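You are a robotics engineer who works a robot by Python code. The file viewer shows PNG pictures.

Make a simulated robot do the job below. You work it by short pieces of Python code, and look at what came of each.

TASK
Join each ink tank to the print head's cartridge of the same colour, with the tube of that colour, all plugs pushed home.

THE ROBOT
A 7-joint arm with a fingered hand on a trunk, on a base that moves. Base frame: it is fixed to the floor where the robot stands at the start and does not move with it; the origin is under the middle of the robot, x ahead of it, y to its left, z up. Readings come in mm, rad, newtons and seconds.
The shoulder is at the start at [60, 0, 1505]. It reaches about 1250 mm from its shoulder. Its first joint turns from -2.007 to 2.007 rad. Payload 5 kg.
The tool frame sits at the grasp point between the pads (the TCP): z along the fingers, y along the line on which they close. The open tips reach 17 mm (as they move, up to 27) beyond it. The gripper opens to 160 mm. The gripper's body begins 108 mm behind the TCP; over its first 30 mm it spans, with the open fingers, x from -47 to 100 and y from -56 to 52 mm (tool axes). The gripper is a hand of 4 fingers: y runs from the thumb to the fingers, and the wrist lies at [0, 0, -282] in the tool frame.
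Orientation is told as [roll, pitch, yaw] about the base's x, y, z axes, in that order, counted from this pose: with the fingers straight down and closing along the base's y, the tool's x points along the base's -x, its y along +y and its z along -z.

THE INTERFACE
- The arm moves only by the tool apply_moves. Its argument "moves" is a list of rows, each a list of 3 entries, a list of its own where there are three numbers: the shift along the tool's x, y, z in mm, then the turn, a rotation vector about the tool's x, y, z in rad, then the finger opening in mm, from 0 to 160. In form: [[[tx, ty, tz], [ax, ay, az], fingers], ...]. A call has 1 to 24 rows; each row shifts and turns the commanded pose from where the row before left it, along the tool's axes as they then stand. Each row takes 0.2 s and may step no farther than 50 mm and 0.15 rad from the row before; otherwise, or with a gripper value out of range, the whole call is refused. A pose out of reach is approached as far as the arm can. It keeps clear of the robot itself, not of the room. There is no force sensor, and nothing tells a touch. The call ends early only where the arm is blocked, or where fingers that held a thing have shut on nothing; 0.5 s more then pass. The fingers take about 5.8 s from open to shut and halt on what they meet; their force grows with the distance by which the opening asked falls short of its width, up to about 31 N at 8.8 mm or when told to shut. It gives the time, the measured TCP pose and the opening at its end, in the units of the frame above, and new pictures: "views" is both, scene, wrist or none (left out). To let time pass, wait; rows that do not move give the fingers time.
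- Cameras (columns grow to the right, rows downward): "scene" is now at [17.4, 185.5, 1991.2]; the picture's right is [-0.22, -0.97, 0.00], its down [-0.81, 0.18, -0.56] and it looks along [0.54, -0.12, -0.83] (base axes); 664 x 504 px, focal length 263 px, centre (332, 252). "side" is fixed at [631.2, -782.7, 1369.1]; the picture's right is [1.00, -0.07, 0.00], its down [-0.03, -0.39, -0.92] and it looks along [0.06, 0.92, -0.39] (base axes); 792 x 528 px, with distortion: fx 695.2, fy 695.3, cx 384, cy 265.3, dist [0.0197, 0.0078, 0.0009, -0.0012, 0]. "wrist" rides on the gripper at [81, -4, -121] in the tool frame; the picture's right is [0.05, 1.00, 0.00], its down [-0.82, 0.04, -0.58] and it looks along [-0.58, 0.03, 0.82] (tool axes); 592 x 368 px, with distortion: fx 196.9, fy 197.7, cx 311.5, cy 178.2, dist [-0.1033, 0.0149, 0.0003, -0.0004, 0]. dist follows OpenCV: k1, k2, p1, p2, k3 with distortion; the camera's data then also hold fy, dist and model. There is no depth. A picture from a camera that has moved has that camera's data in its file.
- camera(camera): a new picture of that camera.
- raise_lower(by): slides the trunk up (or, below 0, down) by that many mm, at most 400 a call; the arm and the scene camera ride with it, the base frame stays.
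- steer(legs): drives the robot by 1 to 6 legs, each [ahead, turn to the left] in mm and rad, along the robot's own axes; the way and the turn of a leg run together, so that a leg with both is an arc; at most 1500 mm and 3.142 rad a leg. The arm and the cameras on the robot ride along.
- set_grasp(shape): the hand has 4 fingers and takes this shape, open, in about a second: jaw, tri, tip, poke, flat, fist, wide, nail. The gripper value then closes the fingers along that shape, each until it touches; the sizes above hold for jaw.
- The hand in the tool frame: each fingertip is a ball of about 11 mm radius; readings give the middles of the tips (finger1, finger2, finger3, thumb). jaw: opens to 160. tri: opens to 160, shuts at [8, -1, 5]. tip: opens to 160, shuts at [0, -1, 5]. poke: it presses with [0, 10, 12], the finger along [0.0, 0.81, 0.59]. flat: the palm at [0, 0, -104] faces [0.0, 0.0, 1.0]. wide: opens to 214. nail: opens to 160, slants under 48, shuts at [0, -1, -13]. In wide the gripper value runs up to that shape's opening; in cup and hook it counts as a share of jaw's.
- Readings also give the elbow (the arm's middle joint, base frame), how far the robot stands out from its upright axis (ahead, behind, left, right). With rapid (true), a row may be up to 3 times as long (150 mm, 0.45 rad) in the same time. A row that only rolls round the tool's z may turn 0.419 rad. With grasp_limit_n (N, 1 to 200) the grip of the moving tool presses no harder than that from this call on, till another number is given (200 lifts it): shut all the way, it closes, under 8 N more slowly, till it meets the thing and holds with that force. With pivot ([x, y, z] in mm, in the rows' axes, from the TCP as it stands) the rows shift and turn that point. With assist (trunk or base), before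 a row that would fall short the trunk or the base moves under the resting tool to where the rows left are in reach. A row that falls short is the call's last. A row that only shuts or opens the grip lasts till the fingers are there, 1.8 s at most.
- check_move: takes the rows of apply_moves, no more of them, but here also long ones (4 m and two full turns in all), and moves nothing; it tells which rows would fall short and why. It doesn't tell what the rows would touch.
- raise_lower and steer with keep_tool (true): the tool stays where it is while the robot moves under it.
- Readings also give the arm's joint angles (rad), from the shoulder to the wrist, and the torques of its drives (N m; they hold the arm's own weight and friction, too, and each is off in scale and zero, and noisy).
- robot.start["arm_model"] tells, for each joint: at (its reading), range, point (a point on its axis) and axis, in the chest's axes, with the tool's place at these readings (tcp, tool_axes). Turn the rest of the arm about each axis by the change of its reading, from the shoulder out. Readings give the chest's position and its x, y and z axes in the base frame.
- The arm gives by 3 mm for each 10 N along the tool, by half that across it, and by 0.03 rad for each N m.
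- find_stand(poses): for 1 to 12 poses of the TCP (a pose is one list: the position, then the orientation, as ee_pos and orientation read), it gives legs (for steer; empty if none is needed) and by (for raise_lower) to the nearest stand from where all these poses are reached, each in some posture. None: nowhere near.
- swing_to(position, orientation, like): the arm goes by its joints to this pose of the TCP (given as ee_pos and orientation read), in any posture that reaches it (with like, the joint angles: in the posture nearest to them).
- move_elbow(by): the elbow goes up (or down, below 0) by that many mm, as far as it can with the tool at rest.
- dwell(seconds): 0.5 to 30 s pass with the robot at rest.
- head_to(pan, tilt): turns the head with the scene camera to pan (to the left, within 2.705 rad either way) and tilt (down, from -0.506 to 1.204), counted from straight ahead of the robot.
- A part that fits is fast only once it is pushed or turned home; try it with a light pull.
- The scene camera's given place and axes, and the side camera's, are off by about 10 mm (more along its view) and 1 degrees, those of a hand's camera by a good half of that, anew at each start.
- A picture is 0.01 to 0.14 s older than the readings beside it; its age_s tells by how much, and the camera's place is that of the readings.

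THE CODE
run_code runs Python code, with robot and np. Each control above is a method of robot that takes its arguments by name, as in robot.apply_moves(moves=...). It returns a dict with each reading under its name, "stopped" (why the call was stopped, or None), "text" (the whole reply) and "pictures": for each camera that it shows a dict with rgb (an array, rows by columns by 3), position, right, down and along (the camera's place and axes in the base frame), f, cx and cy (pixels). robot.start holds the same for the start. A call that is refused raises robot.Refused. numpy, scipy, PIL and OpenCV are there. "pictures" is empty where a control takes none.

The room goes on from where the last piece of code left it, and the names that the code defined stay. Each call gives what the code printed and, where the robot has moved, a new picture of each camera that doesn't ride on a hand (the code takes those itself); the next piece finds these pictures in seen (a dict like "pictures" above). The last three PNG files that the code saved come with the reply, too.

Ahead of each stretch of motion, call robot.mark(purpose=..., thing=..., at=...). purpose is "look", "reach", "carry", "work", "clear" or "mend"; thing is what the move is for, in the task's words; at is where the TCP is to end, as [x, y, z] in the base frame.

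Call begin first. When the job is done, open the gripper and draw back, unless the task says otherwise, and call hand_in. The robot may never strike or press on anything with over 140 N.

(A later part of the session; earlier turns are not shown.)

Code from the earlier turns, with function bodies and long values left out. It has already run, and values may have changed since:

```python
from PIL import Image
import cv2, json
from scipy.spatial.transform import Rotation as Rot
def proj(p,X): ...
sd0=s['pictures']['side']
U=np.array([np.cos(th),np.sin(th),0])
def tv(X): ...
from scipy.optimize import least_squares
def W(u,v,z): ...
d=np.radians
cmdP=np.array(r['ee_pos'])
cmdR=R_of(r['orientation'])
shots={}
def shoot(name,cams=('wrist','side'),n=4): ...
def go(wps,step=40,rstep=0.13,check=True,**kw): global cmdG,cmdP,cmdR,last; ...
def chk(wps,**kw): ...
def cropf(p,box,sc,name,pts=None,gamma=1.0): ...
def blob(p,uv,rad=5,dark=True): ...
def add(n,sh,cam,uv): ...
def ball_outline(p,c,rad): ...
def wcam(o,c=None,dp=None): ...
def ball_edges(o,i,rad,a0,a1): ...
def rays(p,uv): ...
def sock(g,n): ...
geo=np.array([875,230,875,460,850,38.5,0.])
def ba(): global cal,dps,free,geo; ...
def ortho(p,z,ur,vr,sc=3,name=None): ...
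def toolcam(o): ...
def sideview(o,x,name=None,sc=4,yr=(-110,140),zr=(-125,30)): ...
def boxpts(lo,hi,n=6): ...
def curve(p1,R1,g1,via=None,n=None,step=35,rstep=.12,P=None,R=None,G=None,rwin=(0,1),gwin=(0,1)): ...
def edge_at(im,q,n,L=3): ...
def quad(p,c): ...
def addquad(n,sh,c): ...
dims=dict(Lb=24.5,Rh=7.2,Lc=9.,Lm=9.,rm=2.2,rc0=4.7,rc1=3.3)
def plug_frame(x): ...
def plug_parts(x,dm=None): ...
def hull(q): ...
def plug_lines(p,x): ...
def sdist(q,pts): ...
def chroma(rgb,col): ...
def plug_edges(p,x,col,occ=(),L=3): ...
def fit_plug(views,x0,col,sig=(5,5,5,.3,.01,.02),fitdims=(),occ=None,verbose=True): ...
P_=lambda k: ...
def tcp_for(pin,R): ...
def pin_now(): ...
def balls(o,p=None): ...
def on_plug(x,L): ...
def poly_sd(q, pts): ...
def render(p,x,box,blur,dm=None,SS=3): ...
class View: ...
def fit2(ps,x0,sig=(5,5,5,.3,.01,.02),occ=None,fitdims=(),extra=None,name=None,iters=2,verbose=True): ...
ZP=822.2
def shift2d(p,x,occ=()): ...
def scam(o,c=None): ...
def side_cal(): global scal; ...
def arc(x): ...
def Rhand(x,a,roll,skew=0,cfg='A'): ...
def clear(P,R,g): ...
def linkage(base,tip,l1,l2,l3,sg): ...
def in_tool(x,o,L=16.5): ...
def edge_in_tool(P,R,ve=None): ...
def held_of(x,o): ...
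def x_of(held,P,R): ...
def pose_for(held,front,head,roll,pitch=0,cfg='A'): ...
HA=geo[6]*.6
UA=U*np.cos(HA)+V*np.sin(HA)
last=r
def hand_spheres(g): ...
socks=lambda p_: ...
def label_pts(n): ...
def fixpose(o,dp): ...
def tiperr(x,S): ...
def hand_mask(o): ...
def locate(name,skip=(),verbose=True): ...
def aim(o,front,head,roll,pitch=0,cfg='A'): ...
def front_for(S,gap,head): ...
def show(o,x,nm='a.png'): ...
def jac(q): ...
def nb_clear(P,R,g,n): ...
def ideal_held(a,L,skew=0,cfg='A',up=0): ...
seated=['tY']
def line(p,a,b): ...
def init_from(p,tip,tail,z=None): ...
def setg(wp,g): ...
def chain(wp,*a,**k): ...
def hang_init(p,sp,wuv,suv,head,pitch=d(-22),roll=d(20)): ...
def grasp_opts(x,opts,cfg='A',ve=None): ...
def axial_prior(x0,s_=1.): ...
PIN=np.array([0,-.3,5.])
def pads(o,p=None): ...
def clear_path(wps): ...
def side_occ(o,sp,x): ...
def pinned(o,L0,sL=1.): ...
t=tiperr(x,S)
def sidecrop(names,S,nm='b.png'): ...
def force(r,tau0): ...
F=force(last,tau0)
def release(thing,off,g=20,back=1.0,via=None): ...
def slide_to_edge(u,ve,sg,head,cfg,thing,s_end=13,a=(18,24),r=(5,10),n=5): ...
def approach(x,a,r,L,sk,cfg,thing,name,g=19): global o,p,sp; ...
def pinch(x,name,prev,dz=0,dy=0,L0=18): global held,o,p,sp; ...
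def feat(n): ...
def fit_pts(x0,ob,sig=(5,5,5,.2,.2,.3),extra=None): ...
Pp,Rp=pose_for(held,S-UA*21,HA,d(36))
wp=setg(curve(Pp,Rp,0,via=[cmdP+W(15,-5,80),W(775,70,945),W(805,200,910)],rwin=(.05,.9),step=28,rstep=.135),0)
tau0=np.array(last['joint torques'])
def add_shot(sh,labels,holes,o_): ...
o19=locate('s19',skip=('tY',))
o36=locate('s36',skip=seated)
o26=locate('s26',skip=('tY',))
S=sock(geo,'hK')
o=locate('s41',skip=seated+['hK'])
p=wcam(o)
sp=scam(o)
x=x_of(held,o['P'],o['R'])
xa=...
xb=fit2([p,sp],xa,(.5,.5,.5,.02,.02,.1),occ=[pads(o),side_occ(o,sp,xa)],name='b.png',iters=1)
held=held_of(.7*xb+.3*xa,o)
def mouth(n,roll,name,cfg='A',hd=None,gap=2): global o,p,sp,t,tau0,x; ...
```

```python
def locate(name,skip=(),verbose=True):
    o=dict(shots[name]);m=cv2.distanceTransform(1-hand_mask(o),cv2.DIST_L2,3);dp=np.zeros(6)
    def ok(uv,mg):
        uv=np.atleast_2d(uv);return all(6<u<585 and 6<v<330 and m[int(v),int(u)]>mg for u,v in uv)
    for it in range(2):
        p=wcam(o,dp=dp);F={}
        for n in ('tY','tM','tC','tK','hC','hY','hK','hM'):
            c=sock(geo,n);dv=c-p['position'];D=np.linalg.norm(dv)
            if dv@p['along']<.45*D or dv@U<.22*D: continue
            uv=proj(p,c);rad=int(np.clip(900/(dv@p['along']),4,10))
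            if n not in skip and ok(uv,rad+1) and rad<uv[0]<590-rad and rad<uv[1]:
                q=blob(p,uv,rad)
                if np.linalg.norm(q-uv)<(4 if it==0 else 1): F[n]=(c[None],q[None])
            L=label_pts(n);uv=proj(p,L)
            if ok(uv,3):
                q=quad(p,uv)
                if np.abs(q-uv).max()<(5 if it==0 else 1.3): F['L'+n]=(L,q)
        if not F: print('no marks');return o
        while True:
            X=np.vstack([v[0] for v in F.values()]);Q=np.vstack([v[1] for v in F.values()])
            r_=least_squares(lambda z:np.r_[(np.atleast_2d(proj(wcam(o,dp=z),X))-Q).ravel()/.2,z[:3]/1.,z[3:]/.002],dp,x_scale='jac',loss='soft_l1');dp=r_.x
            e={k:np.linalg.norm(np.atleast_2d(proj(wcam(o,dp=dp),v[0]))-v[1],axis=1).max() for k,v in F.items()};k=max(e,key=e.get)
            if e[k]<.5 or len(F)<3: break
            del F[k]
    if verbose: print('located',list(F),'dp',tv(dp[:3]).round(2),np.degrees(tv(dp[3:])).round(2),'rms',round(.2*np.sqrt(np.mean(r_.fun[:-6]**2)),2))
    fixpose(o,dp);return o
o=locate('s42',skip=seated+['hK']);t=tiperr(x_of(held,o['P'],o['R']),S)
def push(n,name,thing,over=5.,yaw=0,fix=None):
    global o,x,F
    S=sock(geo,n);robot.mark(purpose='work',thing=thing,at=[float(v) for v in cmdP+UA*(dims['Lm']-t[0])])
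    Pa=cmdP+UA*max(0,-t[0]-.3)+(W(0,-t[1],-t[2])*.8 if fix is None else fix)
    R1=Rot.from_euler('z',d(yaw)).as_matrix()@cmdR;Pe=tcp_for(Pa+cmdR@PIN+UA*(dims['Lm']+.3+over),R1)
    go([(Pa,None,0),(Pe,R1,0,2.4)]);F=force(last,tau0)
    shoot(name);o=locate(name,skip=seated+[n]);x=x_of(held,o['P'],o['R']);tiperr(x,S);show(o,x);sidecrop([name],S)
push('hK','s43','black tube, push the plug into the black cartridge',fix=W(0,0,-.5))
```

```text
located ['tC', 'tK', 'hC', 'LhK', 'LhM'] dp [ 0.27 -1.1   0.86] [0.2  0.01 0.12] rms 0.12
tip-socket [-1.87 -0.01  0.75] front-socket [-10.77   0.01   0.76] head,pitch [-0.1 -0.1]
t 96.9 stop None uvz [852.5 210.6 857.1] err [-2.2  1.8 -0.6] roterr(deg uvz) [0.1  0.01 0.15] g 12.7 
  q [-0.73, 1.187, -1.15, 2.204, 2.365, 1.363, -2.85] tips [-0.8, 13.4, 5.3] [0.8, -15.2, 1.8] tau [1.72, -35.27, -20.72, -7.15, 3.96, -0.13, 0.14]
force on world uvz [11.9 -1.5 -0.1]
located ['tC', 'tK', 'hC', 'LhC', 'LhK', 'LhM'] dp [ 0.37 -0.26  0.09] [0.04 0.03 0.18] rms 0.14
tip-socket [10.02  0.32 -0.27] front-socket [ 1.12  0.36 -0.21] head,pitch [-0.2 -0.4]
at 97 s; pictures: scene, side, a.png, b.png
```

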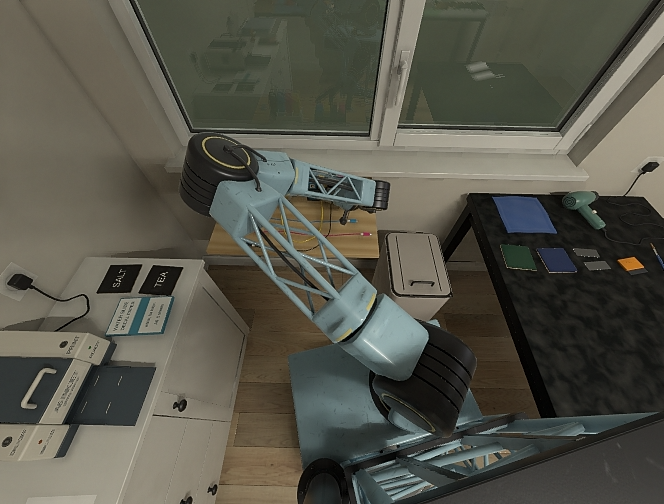

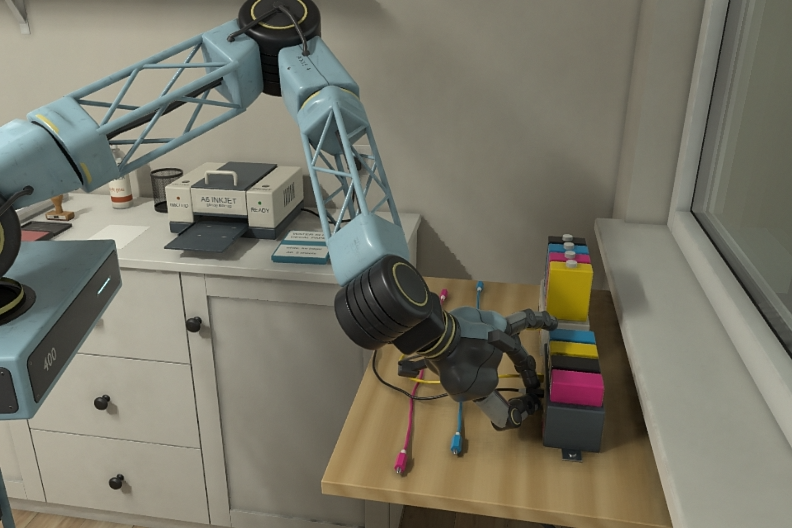

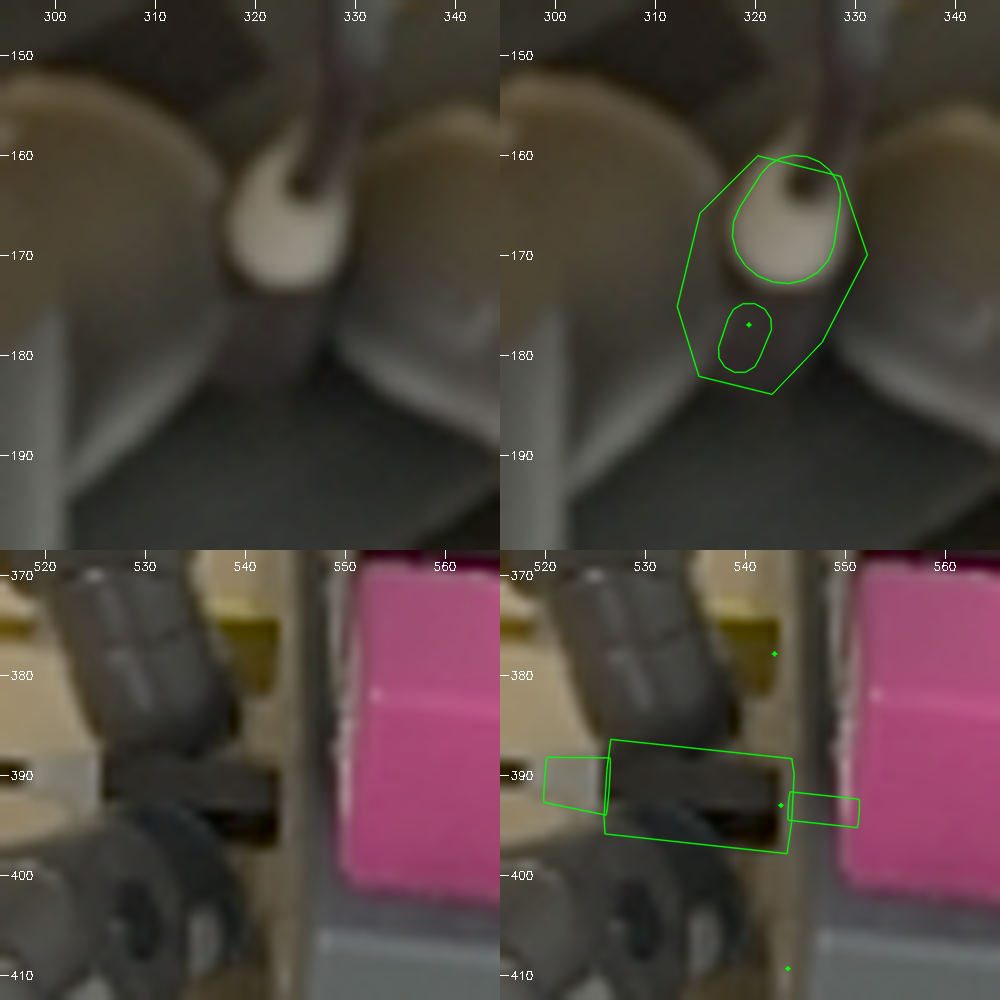

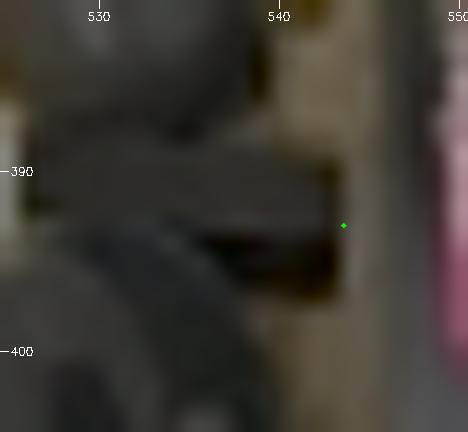

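```python
def confirm(n,a,b,prev,extra=1.5):
    global o,F
    S=sock(geo,n)
    go([(cmdP+UA*extra,None,0,1)]);F=force(last,tau0)
    shoot(a);o=locate(a,skip=seated+[n]);tiperr(x_of(held,o['P'],o['R']),S)
    go([(cmdP-UA*(F[0]+3.5)/2.3,None,0,3)]);F=force(last,tau0)
    shoot(b);o=locate(b,skip=seated+[n]);tiperr(x_of(held,o['P'],o['R']),S);sidecrop([prev,a,b],S)
def sidecrop(names,S,nm='b.png'):
    c=proj(scam(sd0),S).astype(int);Image.fromarray(np.hstack([cropf(shots[k]['side'],(c[0]-24,c[1]-12,c[0]+6,c[1]+12),16,None,[proj(scam(sd0),S)],.6) for k in names])).save(nm)
confirm('hK','s44','s45','s43')
```

```text
t 97.3 stop None uvz [852.6 210.4 857.2] err [-3.6  1.6 -0.5] roterr(deg uvz) [0.01 0.05 0.21] g 11.7 
  q [-0.73, 1.187, -1.15, 2.203, 2.363, 1.363, -2.85] tips [-0.8, 13.4, 5.3] [0.8, -15.2, 1.8] tau [2.02, -35.63, -21.18, -8.15, 4.45, -0.42, 0.2]
force on world uvz [14.8 -1.5 -0.6]
located ['tC', 'tK', 'hC', 'LhC', 'LhM'] dp [ 0.53 -0.31  0.18] [0.09 0.05 0.19] rms 0.11
tip-socket [10.22  0.11 -0.1 ] front-socket [ 1.32  0.13 -0.03] head,pitch [-0.2 -0.4]
t 98.2 stop None uvz [852.2 210.8 857.9] err [3.9 2.  0.2] roterr(deg uvz) [-0.03 -0.3  -0.02] g 11.2 
  q [-0.733, 1.187, -1.15, 2.211, 2.375, 1.363, -2.855] tips [-0.8, 13.4, 5.3] [0.4, -15.7, 2.6] tau [-1.68, -31.55, -15.32, -1.11, 0.34, 1.05, 0.14]
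force on world uvz [-3.6 -0.3 -2.5]
located ['tC', 'tK', 'hC', 'LhC', 'LhK', 'LhM'] dp [-0.28 -0.65 -0.66] [0.14 0.05 0.2 ] rms 0.15
tip-socket [ 9.02  0.08 -0.07] front-socket [ 0.12  0.13 -0.06] head,pitch [-0.4 -0.1]
at 98 s; pictures: scene, side, b.png
```

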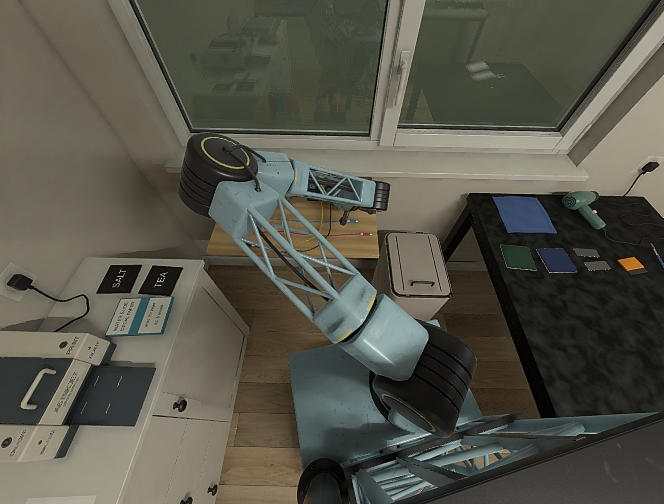

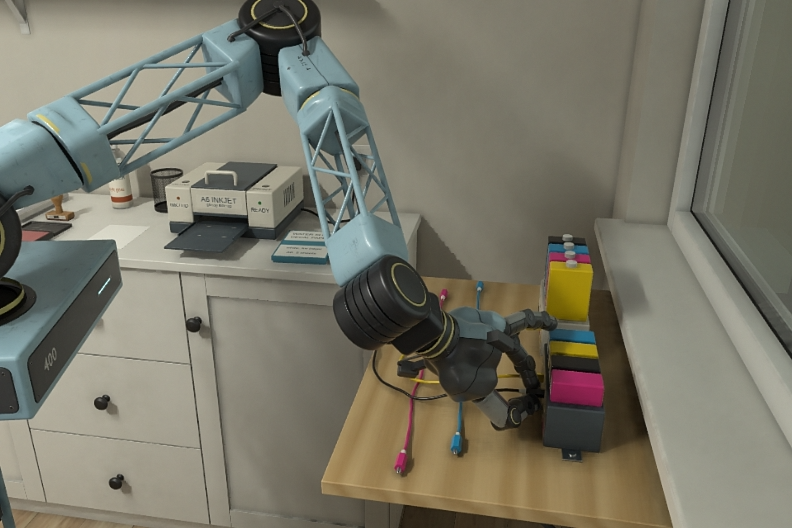

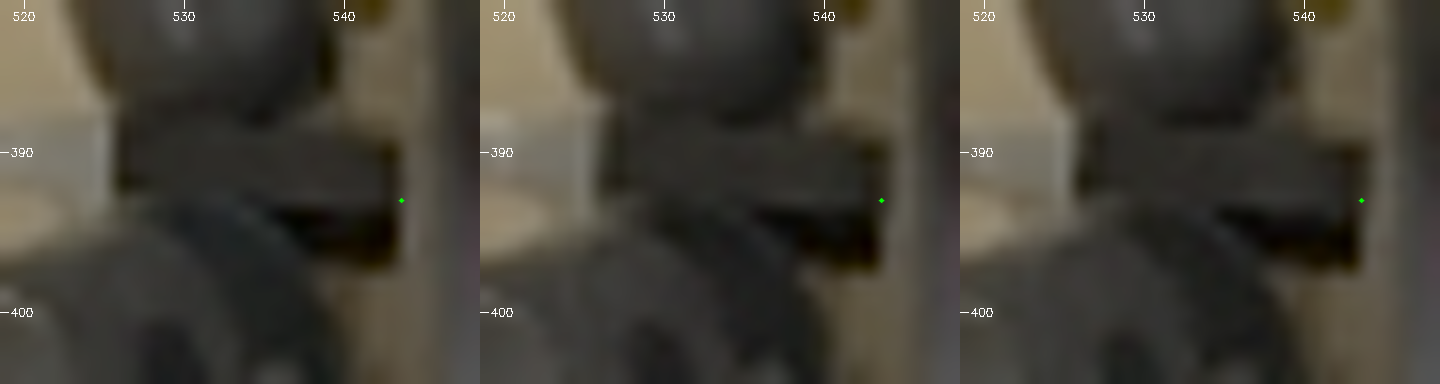

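```python
seated.append('hK')
release('black tube, plug in the black cartridge',W(-35,-26,50),via=W(-6,-14,20),back=1.6)
o=shoot('s46',('wrist','side','scene'));sp=scam(o);o=locate('s46',skip=seated);p=wcam(o)
cropf(p,(0,0,592,368),2,'b.png',None,.7)
ortho(sp,ZP-3,(580,900),(0,700),2,'c.png');cropf(o['scene'],(200,150,390,270),6,'a.png',gamma=.8);
```

```text
t 100.8 stop None uvz [818.1 184.3 906.5] err [ 3.2  1.5 -1.2] roterr(deg uvz) [ 0.06 -0.22  0.07] g 18.4 
  q [-0.757, 1.108, -1.248, 2.309, 2.271, 1.412, -2.873] tips [-0.3, 19.5, 6.8] [0.6, -23.8, 4.2] tau [-0.77, -30.57, -16.37, -4.31, 1.42, 1.07, 0.17]
located ['tM', 'tC', 'tK', 'LtK', 'hC', 'LhC'] dp [-0.72 -0.48  0.8 ] [0.01 0.03 0.14] rms 0.19
at 101 s; pictures: scene, side, b.png, c.png, a.png
```

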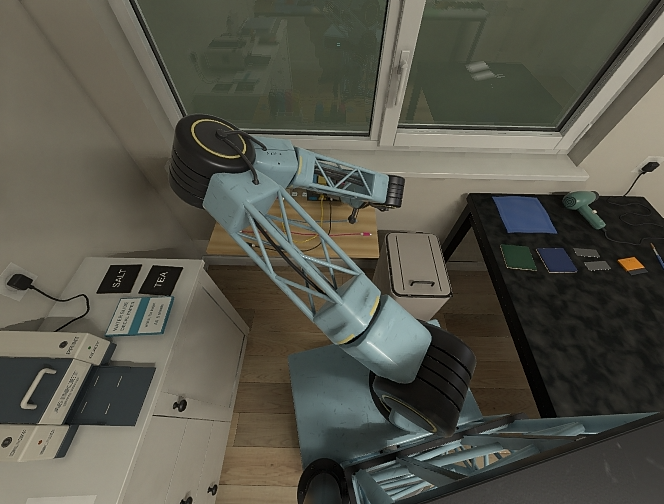

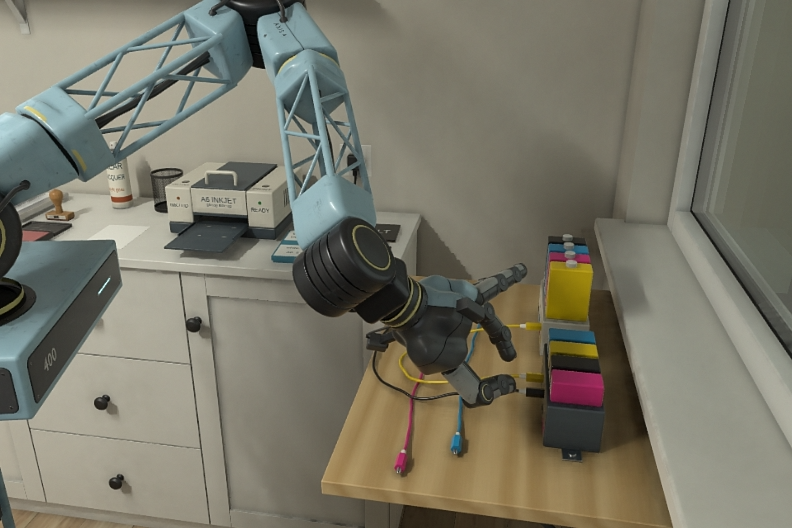

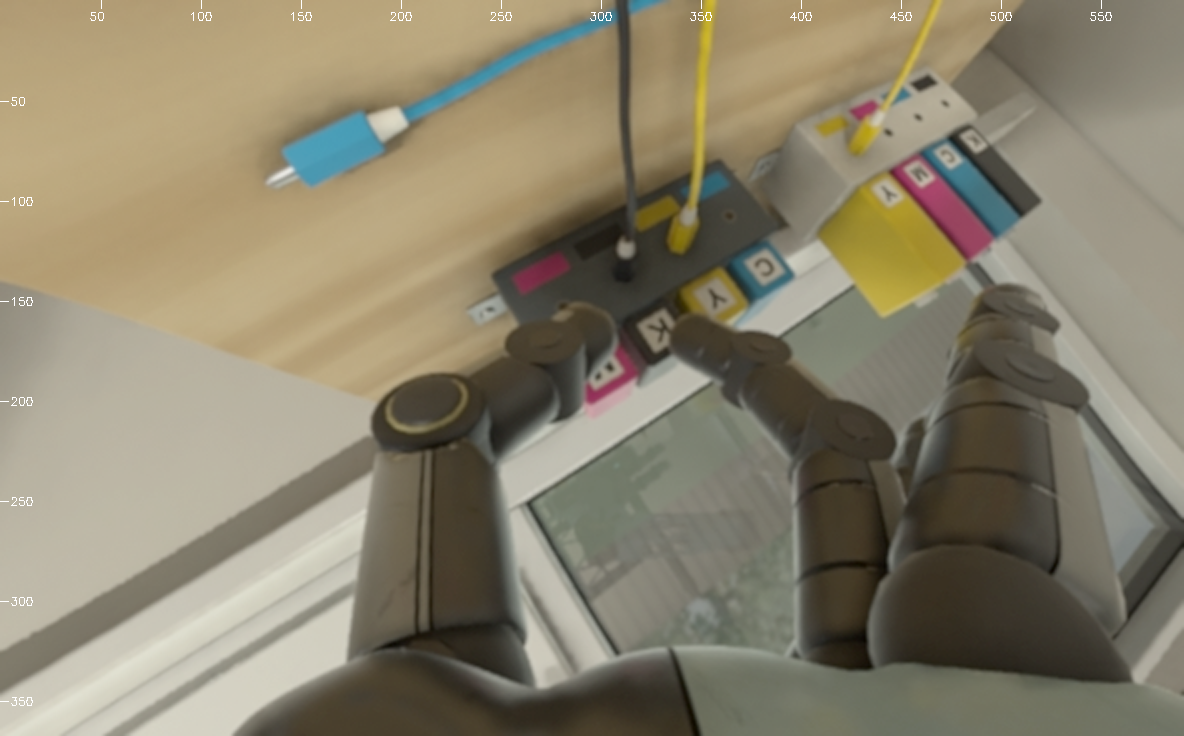

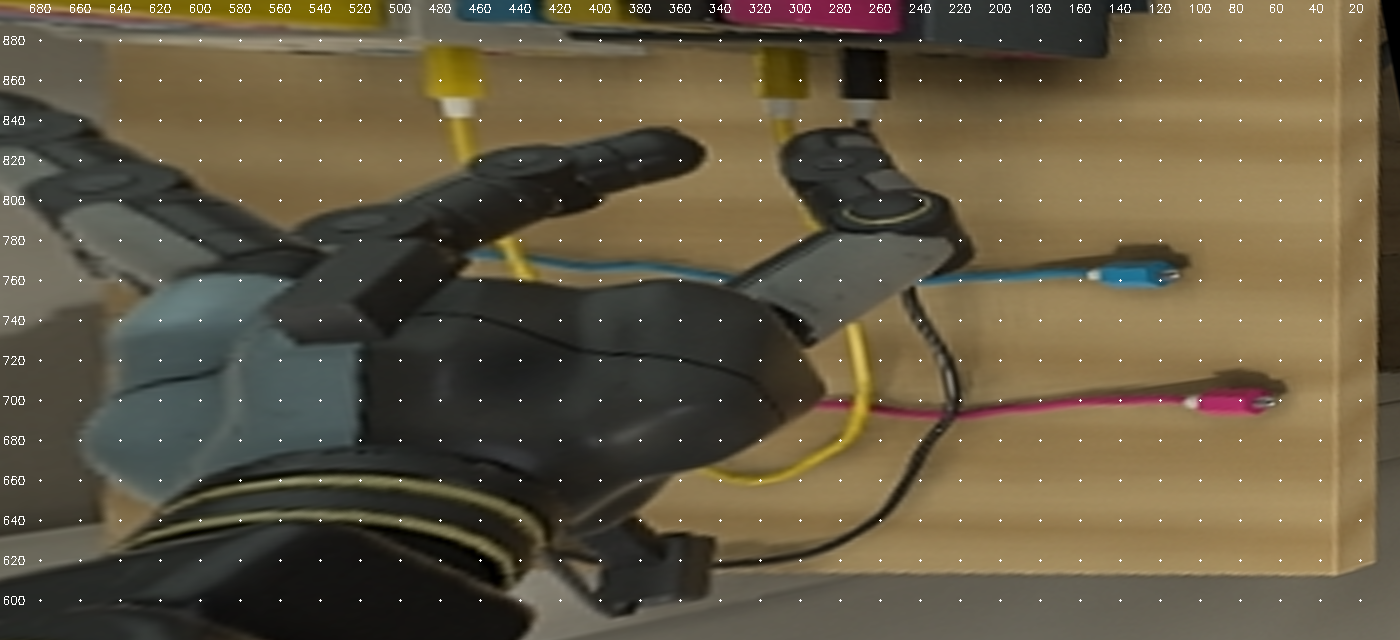

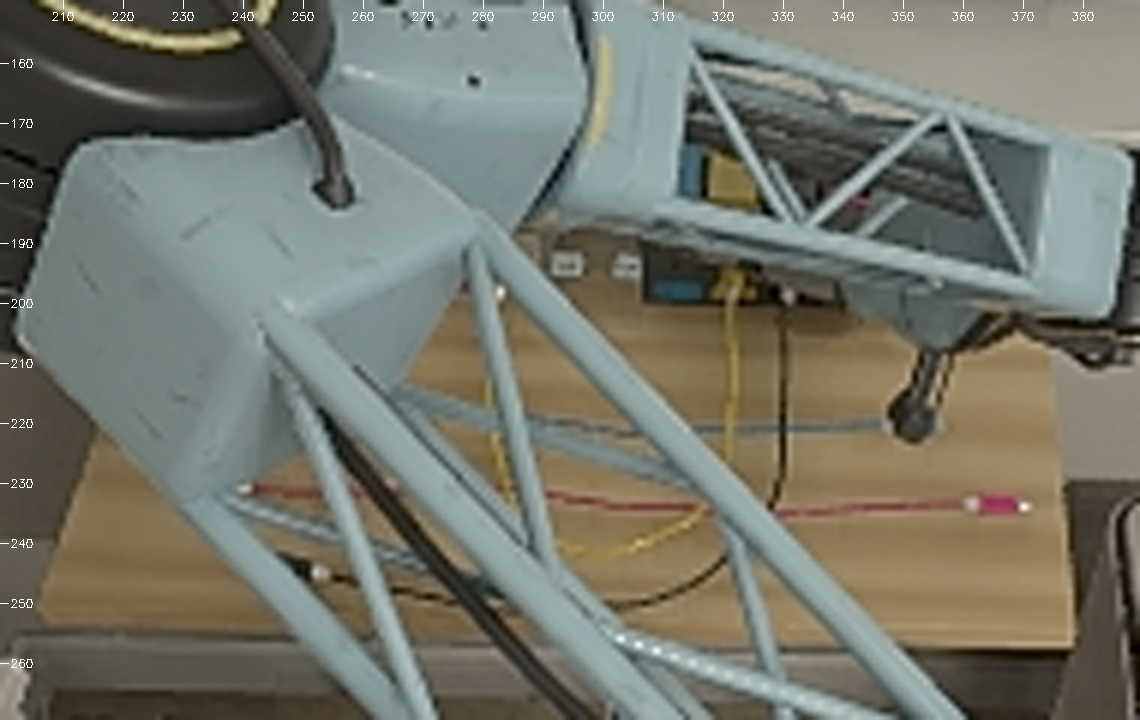

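```python
import inspect
names=[k for k,v in list(globals().items()) if inspect.isfunction(v)]
print(names)
r=robot.camera(camera='scene'); r2=robot.camera(camera='side')
from PIL import Image
Image.fromarray(r['pictures']['scene']['rgb']).resize((1328,1008),Image.LANCZOS).save('a_scene.png')
Image.fromarray(r2['pictures']['side']['rgb']).resize((1584,1056),Image.LANCZOS).save('a_side.png')
print(r['text'])
```

```text
['crop', 'KD', 'Rc', 'ray', 'proj', 'tri', 'onplane', 'A', 'B', 'R_of', 'o_of', 'Rtool', 'fk', 'C', 'tv', 'onface', 'snap', 'least_squares', 'W', 'Rplug', 'ik', 'canon', 'shoot', 'rows_for', 'status', 'go', 'chk', 'cropf', 'blob', 'add', 'ball_outline', 'map_coordinates', 'gaussian_filter', 'wcam', 'ball_edges', 'rays', 'sock', 'ba', 'ortho', 'toolcam', 'sideview', 'linkage', 'boxpts', 'hand_spheres', 'clear', 'clear_path', 'curve', 'edge_at', 'quad', 'addquad', 'plug_frame', 'plug_parts', 'hull', 'plug_lines', 'sdist', 'chroma', 'plug_edges', 'fit_plug', 'P_', 'tcp_for', 'pin_now', 'balls', 'on_plug', 'poly_sd', 'render', 'fit2', 'shift2d', 'scam', 'side_cal', 'arc', 'Rhand', 'in_tool', 'edge_in_tool', 'held_of', 'x_of', 'pose_for', '_hs', 'pinned', 'socks', 'label_pts', 'fixpose', 'tiperr', 'hand_mask', 'locate', 'aim', 'front_for', 'show', 'jac', 'force', 'nb_clear', 'ideal_held', 'line', 'init_from', 'setg', 'chain', 'hang_init', 'grasp_opts', 'axial_prior', 'pads', '_cp', 'side_occ', 'sidecrop', 'release', 'slide_to_edge', 'approach', 'pinch', 'feat', 'fit_pts', 'add_shot', 'mouth', 'push', 'confirm']
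taken
at 101 s; pictures: a_scene.png, a_side.png
```

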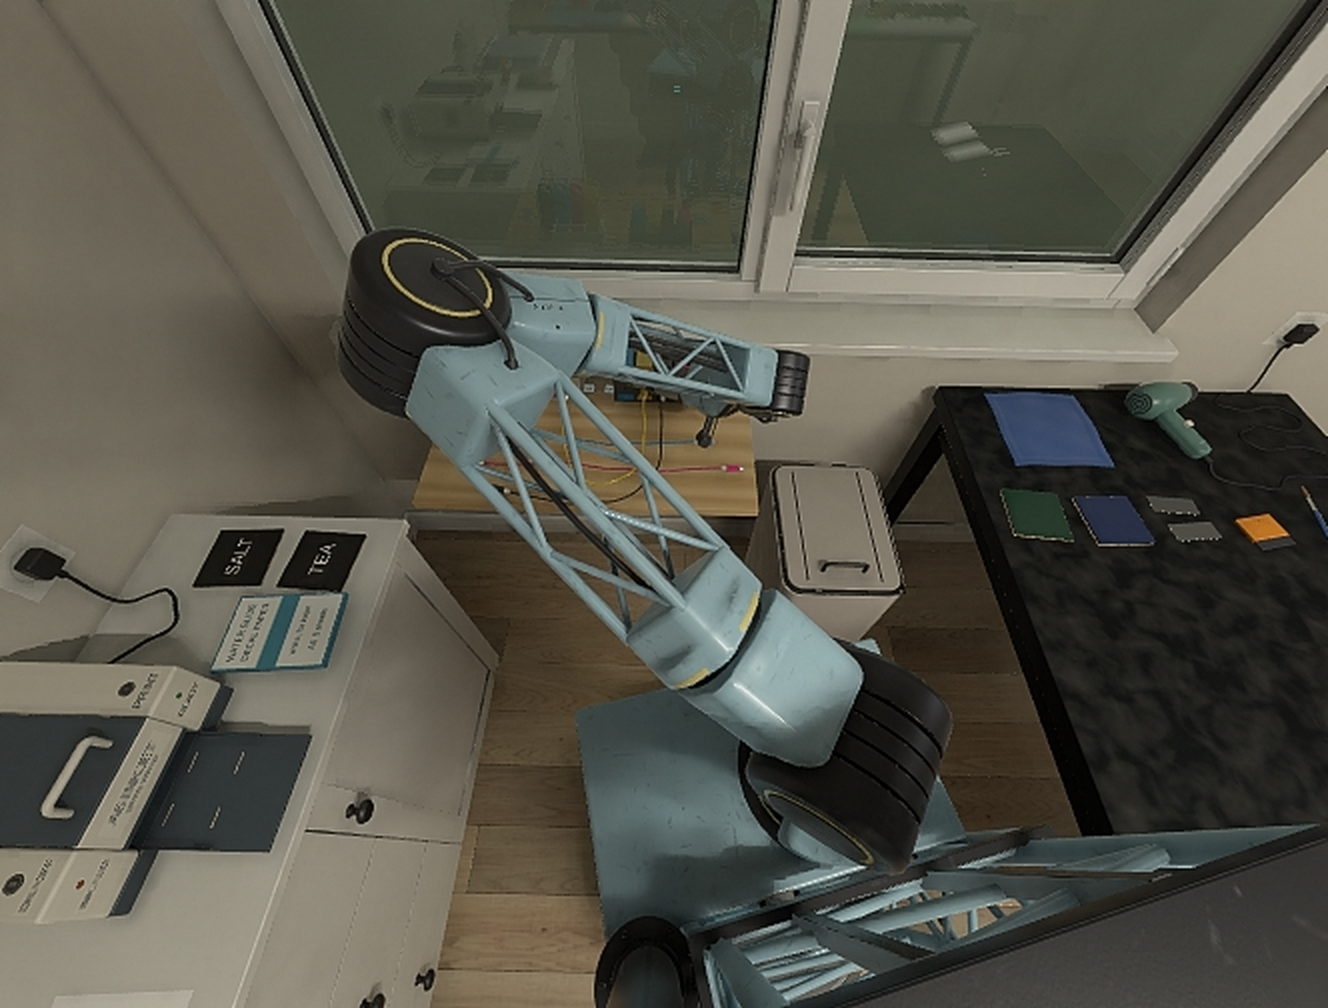

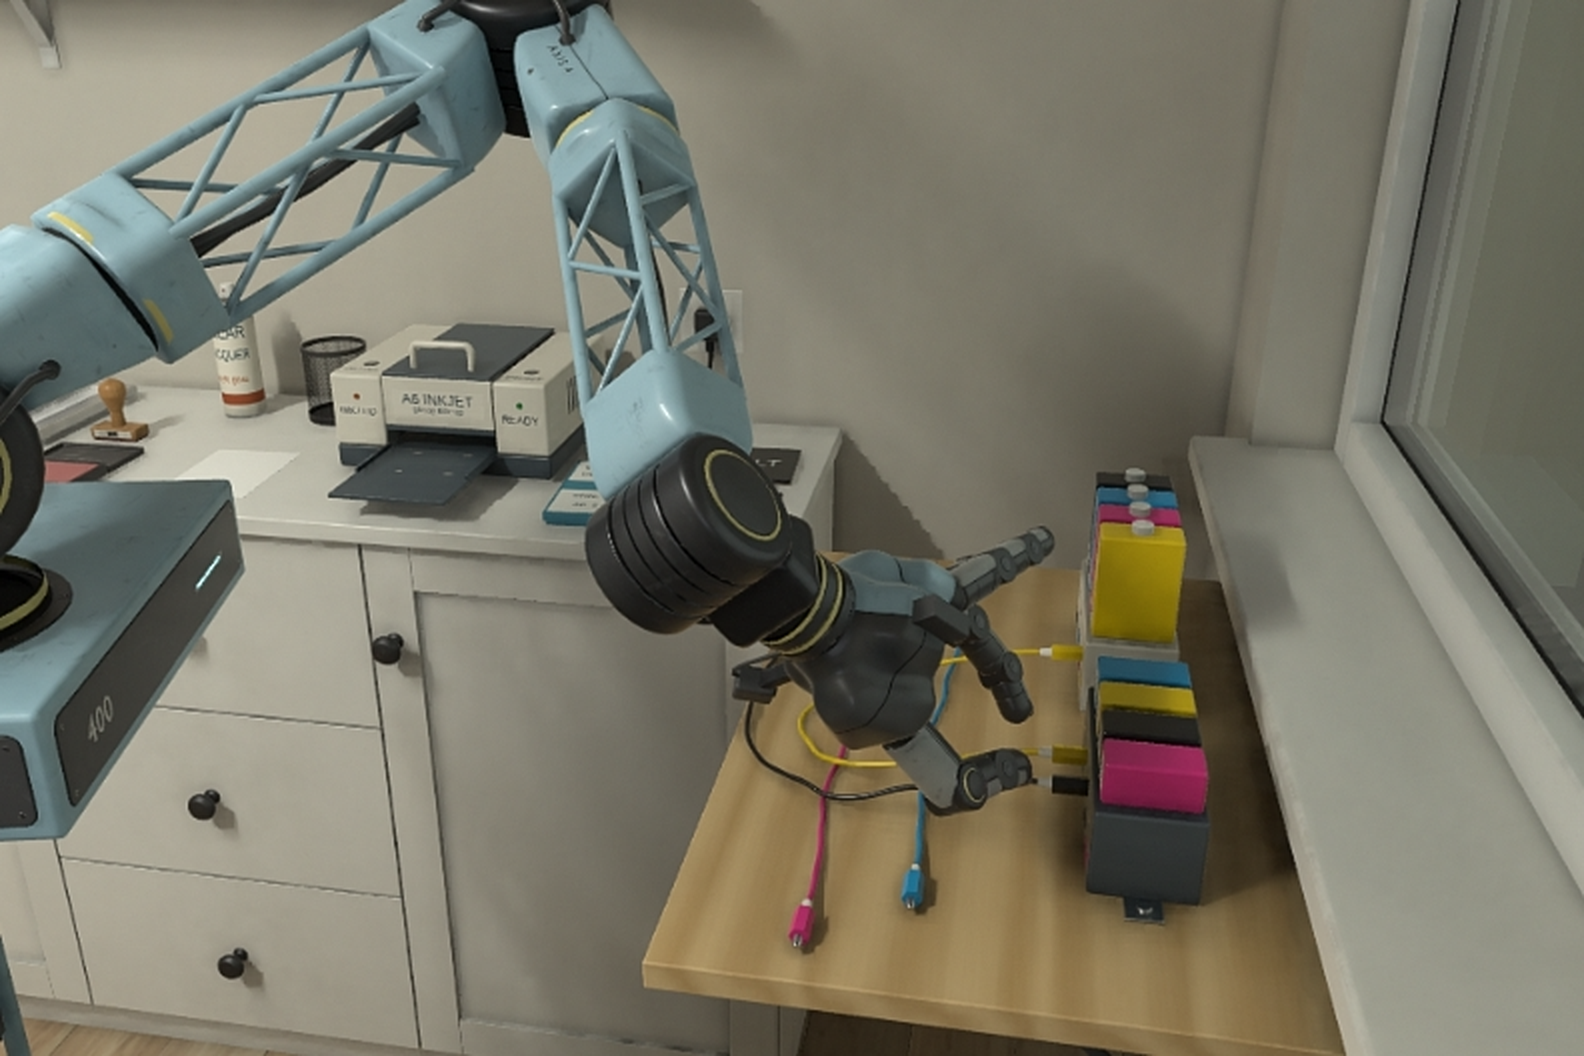

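```python
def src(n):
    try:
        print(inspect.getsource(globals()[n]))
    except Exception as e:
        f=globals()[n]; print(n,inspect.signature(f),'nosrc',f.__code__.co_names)
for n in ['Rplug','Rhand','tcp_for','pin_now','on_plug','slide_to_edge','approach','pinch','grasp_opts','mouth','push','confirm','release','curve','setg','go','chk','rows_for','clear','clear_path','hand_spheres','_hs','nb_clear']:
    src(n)
```

```text
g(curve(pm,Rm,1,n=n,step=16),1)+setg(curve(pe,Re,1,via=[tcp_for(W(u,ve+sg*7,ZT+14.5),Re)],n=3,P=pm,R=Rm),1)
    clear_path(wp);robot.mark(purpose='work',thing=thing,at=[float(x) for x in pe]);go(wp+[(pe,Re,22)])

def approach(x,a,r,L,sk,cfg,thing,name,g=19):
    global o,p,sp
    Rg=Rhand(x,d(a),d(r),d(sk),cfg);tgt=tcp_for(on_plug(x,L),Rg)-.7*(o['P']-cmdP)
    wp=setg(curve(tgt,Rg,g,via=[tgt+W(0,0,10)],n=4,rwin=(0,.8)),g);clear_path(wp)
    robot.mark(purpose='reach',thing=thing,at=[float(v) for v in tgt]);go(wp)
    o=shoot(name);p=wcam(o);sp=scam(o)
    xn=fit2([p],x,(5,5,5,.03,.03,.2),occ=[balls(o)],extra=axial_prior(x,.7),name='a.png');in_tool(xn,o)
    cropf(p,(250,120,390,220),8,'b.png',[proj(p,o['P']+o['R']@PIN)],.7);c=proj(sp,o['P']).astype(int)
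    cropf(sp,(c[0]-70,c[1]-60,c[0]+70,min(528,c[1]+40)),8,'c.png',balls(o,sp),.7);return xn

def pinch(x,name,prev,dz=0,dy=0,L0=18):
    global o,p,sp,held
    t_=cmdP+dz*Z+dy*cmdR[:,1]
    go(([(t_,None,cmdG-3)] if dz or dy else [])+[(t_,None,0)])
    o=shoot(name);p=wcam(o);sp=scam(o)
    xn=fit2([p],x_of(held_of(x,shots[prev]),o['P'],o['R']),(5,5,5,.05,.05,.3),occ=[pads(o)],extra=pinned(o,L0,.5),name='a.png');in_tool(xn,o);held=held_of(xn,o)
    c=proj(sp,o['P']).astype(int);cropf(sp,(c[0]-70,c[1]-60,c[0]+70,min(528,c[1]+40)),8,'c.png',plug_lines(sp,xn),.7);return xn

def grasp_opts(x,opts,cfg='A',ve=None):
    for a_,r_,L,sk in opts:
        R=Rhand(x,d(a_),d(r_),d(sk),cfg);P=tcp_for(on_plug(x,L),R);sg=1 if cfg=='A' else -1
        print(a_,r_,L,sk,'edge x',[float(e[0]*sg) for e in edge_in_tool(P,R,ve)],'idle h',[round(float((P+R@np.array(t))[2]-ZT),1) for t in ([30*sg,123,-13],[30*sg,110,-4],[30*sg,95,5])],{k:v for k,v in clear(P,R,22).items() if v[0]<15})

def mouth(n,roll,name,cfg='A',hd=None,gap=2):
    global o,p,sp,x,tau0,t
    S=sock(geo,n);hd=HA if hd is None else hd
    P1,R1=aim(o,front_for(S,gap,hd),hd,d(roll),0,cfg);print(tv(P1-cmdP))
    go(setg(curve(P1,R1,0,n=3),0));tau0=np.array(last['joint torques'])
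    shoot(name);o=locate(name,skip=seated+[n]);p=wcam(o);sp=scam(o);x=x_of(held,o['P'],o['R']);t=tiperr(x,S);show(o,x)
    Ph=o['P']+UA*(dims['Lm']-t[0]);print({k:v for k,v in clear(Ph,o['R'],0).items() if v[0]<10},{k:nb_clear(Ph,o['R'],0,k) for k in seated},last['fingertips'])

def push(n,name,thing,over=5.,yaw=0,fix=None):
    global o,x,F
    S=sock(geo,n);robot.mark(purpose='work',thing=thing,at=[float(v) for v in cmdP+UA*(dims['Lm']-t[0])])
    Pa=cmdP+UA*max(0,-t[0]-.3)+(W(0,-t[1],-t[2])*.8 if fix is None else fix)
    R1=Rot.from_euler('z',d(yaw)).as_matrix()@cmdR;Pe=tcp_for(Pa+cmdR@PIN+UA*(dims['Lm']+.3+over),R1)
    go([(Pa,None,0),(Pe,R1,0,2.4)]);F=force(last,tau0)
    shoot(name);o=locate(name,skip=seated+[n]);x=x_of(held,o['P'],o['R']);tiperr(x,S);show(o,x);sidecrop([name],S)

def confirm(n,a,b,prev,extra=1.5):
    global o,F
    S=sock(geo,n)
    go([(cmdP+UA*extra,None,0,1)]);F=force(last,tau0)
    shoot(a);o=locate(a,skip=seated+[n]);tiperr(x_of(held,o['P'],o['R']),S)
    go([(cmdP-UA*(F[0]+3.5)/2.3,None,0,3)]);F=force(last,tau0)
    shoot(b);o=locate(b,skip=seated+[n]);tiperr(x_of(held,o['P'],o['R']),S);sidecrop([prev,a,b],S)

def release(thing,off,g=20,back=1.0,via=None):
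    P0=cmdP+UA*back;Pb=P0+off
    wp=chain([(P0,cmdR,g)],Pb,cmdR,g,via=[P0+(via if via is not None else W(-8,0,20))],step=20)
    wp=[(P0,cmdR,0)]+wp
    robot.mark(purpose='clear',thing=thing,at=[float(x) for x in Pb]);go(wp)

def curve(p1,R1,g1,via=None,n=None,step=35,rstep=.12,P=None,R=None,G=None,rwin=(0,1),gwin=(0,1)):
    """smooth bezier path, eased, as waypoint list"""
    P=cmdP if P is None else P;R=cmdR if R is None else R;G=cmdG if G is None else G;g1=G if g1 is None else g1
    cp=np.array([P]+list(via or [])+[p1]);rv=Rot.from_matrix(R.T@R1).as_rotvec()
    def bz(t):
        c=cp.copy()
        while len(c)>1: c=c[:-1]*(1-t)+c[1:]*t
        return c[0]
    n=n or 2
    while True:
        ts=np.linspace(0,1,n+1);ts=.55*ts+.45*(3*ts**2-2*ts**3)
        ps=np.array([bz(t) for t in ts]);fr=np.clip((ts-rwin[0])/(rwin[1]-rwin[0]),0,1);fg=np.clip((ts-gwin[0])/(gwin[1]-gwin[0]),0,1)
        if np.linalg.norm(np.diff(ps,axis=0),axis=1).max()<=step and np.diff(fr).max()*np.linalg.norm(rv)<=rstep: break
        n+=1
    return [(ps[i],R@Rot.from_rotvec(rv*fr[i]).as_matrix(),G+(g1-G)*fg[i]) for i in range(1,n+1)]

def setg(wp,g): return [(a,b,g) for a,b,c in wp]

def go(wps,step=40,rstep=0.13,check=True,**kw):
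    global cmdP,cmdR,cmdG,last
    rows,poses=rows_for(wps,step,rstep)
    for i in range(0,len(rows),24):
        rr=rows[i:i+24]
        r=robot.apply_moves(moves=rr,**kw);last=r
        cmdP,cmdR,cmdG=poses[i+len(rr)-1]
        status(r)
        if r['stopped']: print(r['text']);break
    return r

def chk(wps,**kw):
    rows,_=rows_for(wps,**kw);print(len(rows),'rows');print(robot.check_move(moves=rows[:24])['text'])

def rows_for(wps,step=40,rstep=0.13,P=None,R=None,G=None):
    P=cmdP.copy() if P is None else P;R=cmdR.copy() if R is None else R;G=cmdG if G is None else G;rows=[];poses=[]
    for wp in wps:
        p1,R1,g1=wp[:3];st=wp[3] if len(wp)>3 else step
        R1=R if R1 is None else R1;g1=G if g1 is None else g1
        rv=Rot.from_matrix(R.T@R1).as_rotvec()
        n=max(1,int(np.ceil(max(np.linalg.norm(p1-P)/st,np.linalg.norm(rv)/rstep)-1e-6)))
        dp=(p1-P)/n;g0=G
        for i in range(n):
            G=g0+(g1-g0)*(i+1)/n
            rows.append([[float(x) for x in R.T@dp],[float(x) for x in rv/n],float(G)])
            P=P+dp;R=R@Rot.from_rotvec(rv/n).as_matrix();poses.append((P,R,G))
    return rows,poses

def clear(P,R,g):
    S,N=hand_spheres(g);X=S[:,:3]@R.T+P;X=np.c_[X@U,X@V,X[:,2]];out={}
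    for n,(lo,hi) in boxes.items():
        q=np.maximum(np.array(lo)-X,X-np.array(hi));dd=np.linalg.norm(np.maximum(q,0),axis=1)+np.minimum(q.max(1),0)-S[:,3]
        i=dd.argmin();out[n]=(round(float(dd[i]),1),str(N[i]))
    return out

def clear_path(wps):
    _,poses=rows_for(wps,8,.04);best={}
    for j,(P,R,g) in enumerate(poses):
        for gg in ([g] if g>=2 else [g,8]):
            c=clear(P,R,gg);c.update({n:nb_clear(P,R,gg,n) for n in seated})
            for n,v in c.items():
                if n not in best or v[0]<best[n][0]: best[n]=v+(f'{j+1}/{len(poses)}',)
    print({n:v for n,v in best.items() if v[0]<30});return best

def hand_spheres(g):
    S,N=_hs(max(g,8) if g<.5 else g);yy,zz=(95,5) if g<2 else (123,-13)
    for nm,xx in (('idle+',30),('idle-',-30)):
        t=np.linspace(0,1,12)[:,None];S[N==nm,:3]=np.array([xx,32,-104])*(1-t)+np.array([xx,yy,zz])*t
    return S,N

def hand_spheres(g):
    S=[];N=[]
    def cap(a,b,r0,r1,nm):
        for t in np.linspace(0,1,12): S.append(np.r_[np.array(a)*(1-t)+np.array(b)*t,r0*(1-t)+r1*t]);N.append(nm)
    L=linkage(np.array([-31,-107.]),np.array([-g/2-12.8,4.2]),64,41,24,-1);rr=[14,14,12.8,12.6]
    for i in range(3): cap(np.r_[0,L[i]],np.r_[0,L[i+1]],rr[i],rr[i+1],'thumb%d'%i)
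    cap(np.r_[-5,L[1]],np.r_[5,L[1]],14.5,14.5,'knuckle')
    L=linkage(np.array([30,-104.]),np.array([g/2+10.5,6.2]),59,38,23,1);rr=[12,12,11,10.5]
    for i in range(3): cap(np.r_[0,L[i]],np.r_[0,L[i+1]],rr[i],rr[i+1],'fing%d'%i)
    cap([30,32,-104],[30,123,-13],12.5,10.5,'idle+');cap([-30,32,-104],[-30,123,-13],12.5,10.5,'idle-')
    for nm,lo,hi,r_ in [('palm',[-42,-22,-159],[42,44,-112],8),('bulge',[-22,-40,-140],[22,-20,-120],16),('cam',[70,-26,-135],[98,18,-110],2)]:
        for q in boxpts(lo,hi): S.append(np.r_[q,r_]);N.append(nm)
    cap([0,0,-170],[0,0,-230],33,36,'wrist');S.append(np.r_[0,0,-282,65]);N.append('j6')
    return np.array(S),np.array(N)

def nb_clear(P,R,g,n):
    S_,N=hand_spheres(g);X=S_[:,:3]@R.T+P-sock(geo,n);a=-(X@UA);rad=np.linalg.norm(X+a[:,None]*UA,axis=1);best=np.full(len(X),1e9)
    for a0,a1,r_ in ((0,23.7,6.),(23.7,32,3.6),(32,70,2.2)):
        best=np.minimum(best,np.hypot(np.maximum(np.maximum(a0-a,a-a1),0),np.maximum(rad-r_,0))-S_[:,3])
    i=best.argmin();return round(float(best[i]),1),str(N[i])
at 101 s; pictures: none, as the robot has not moved
```

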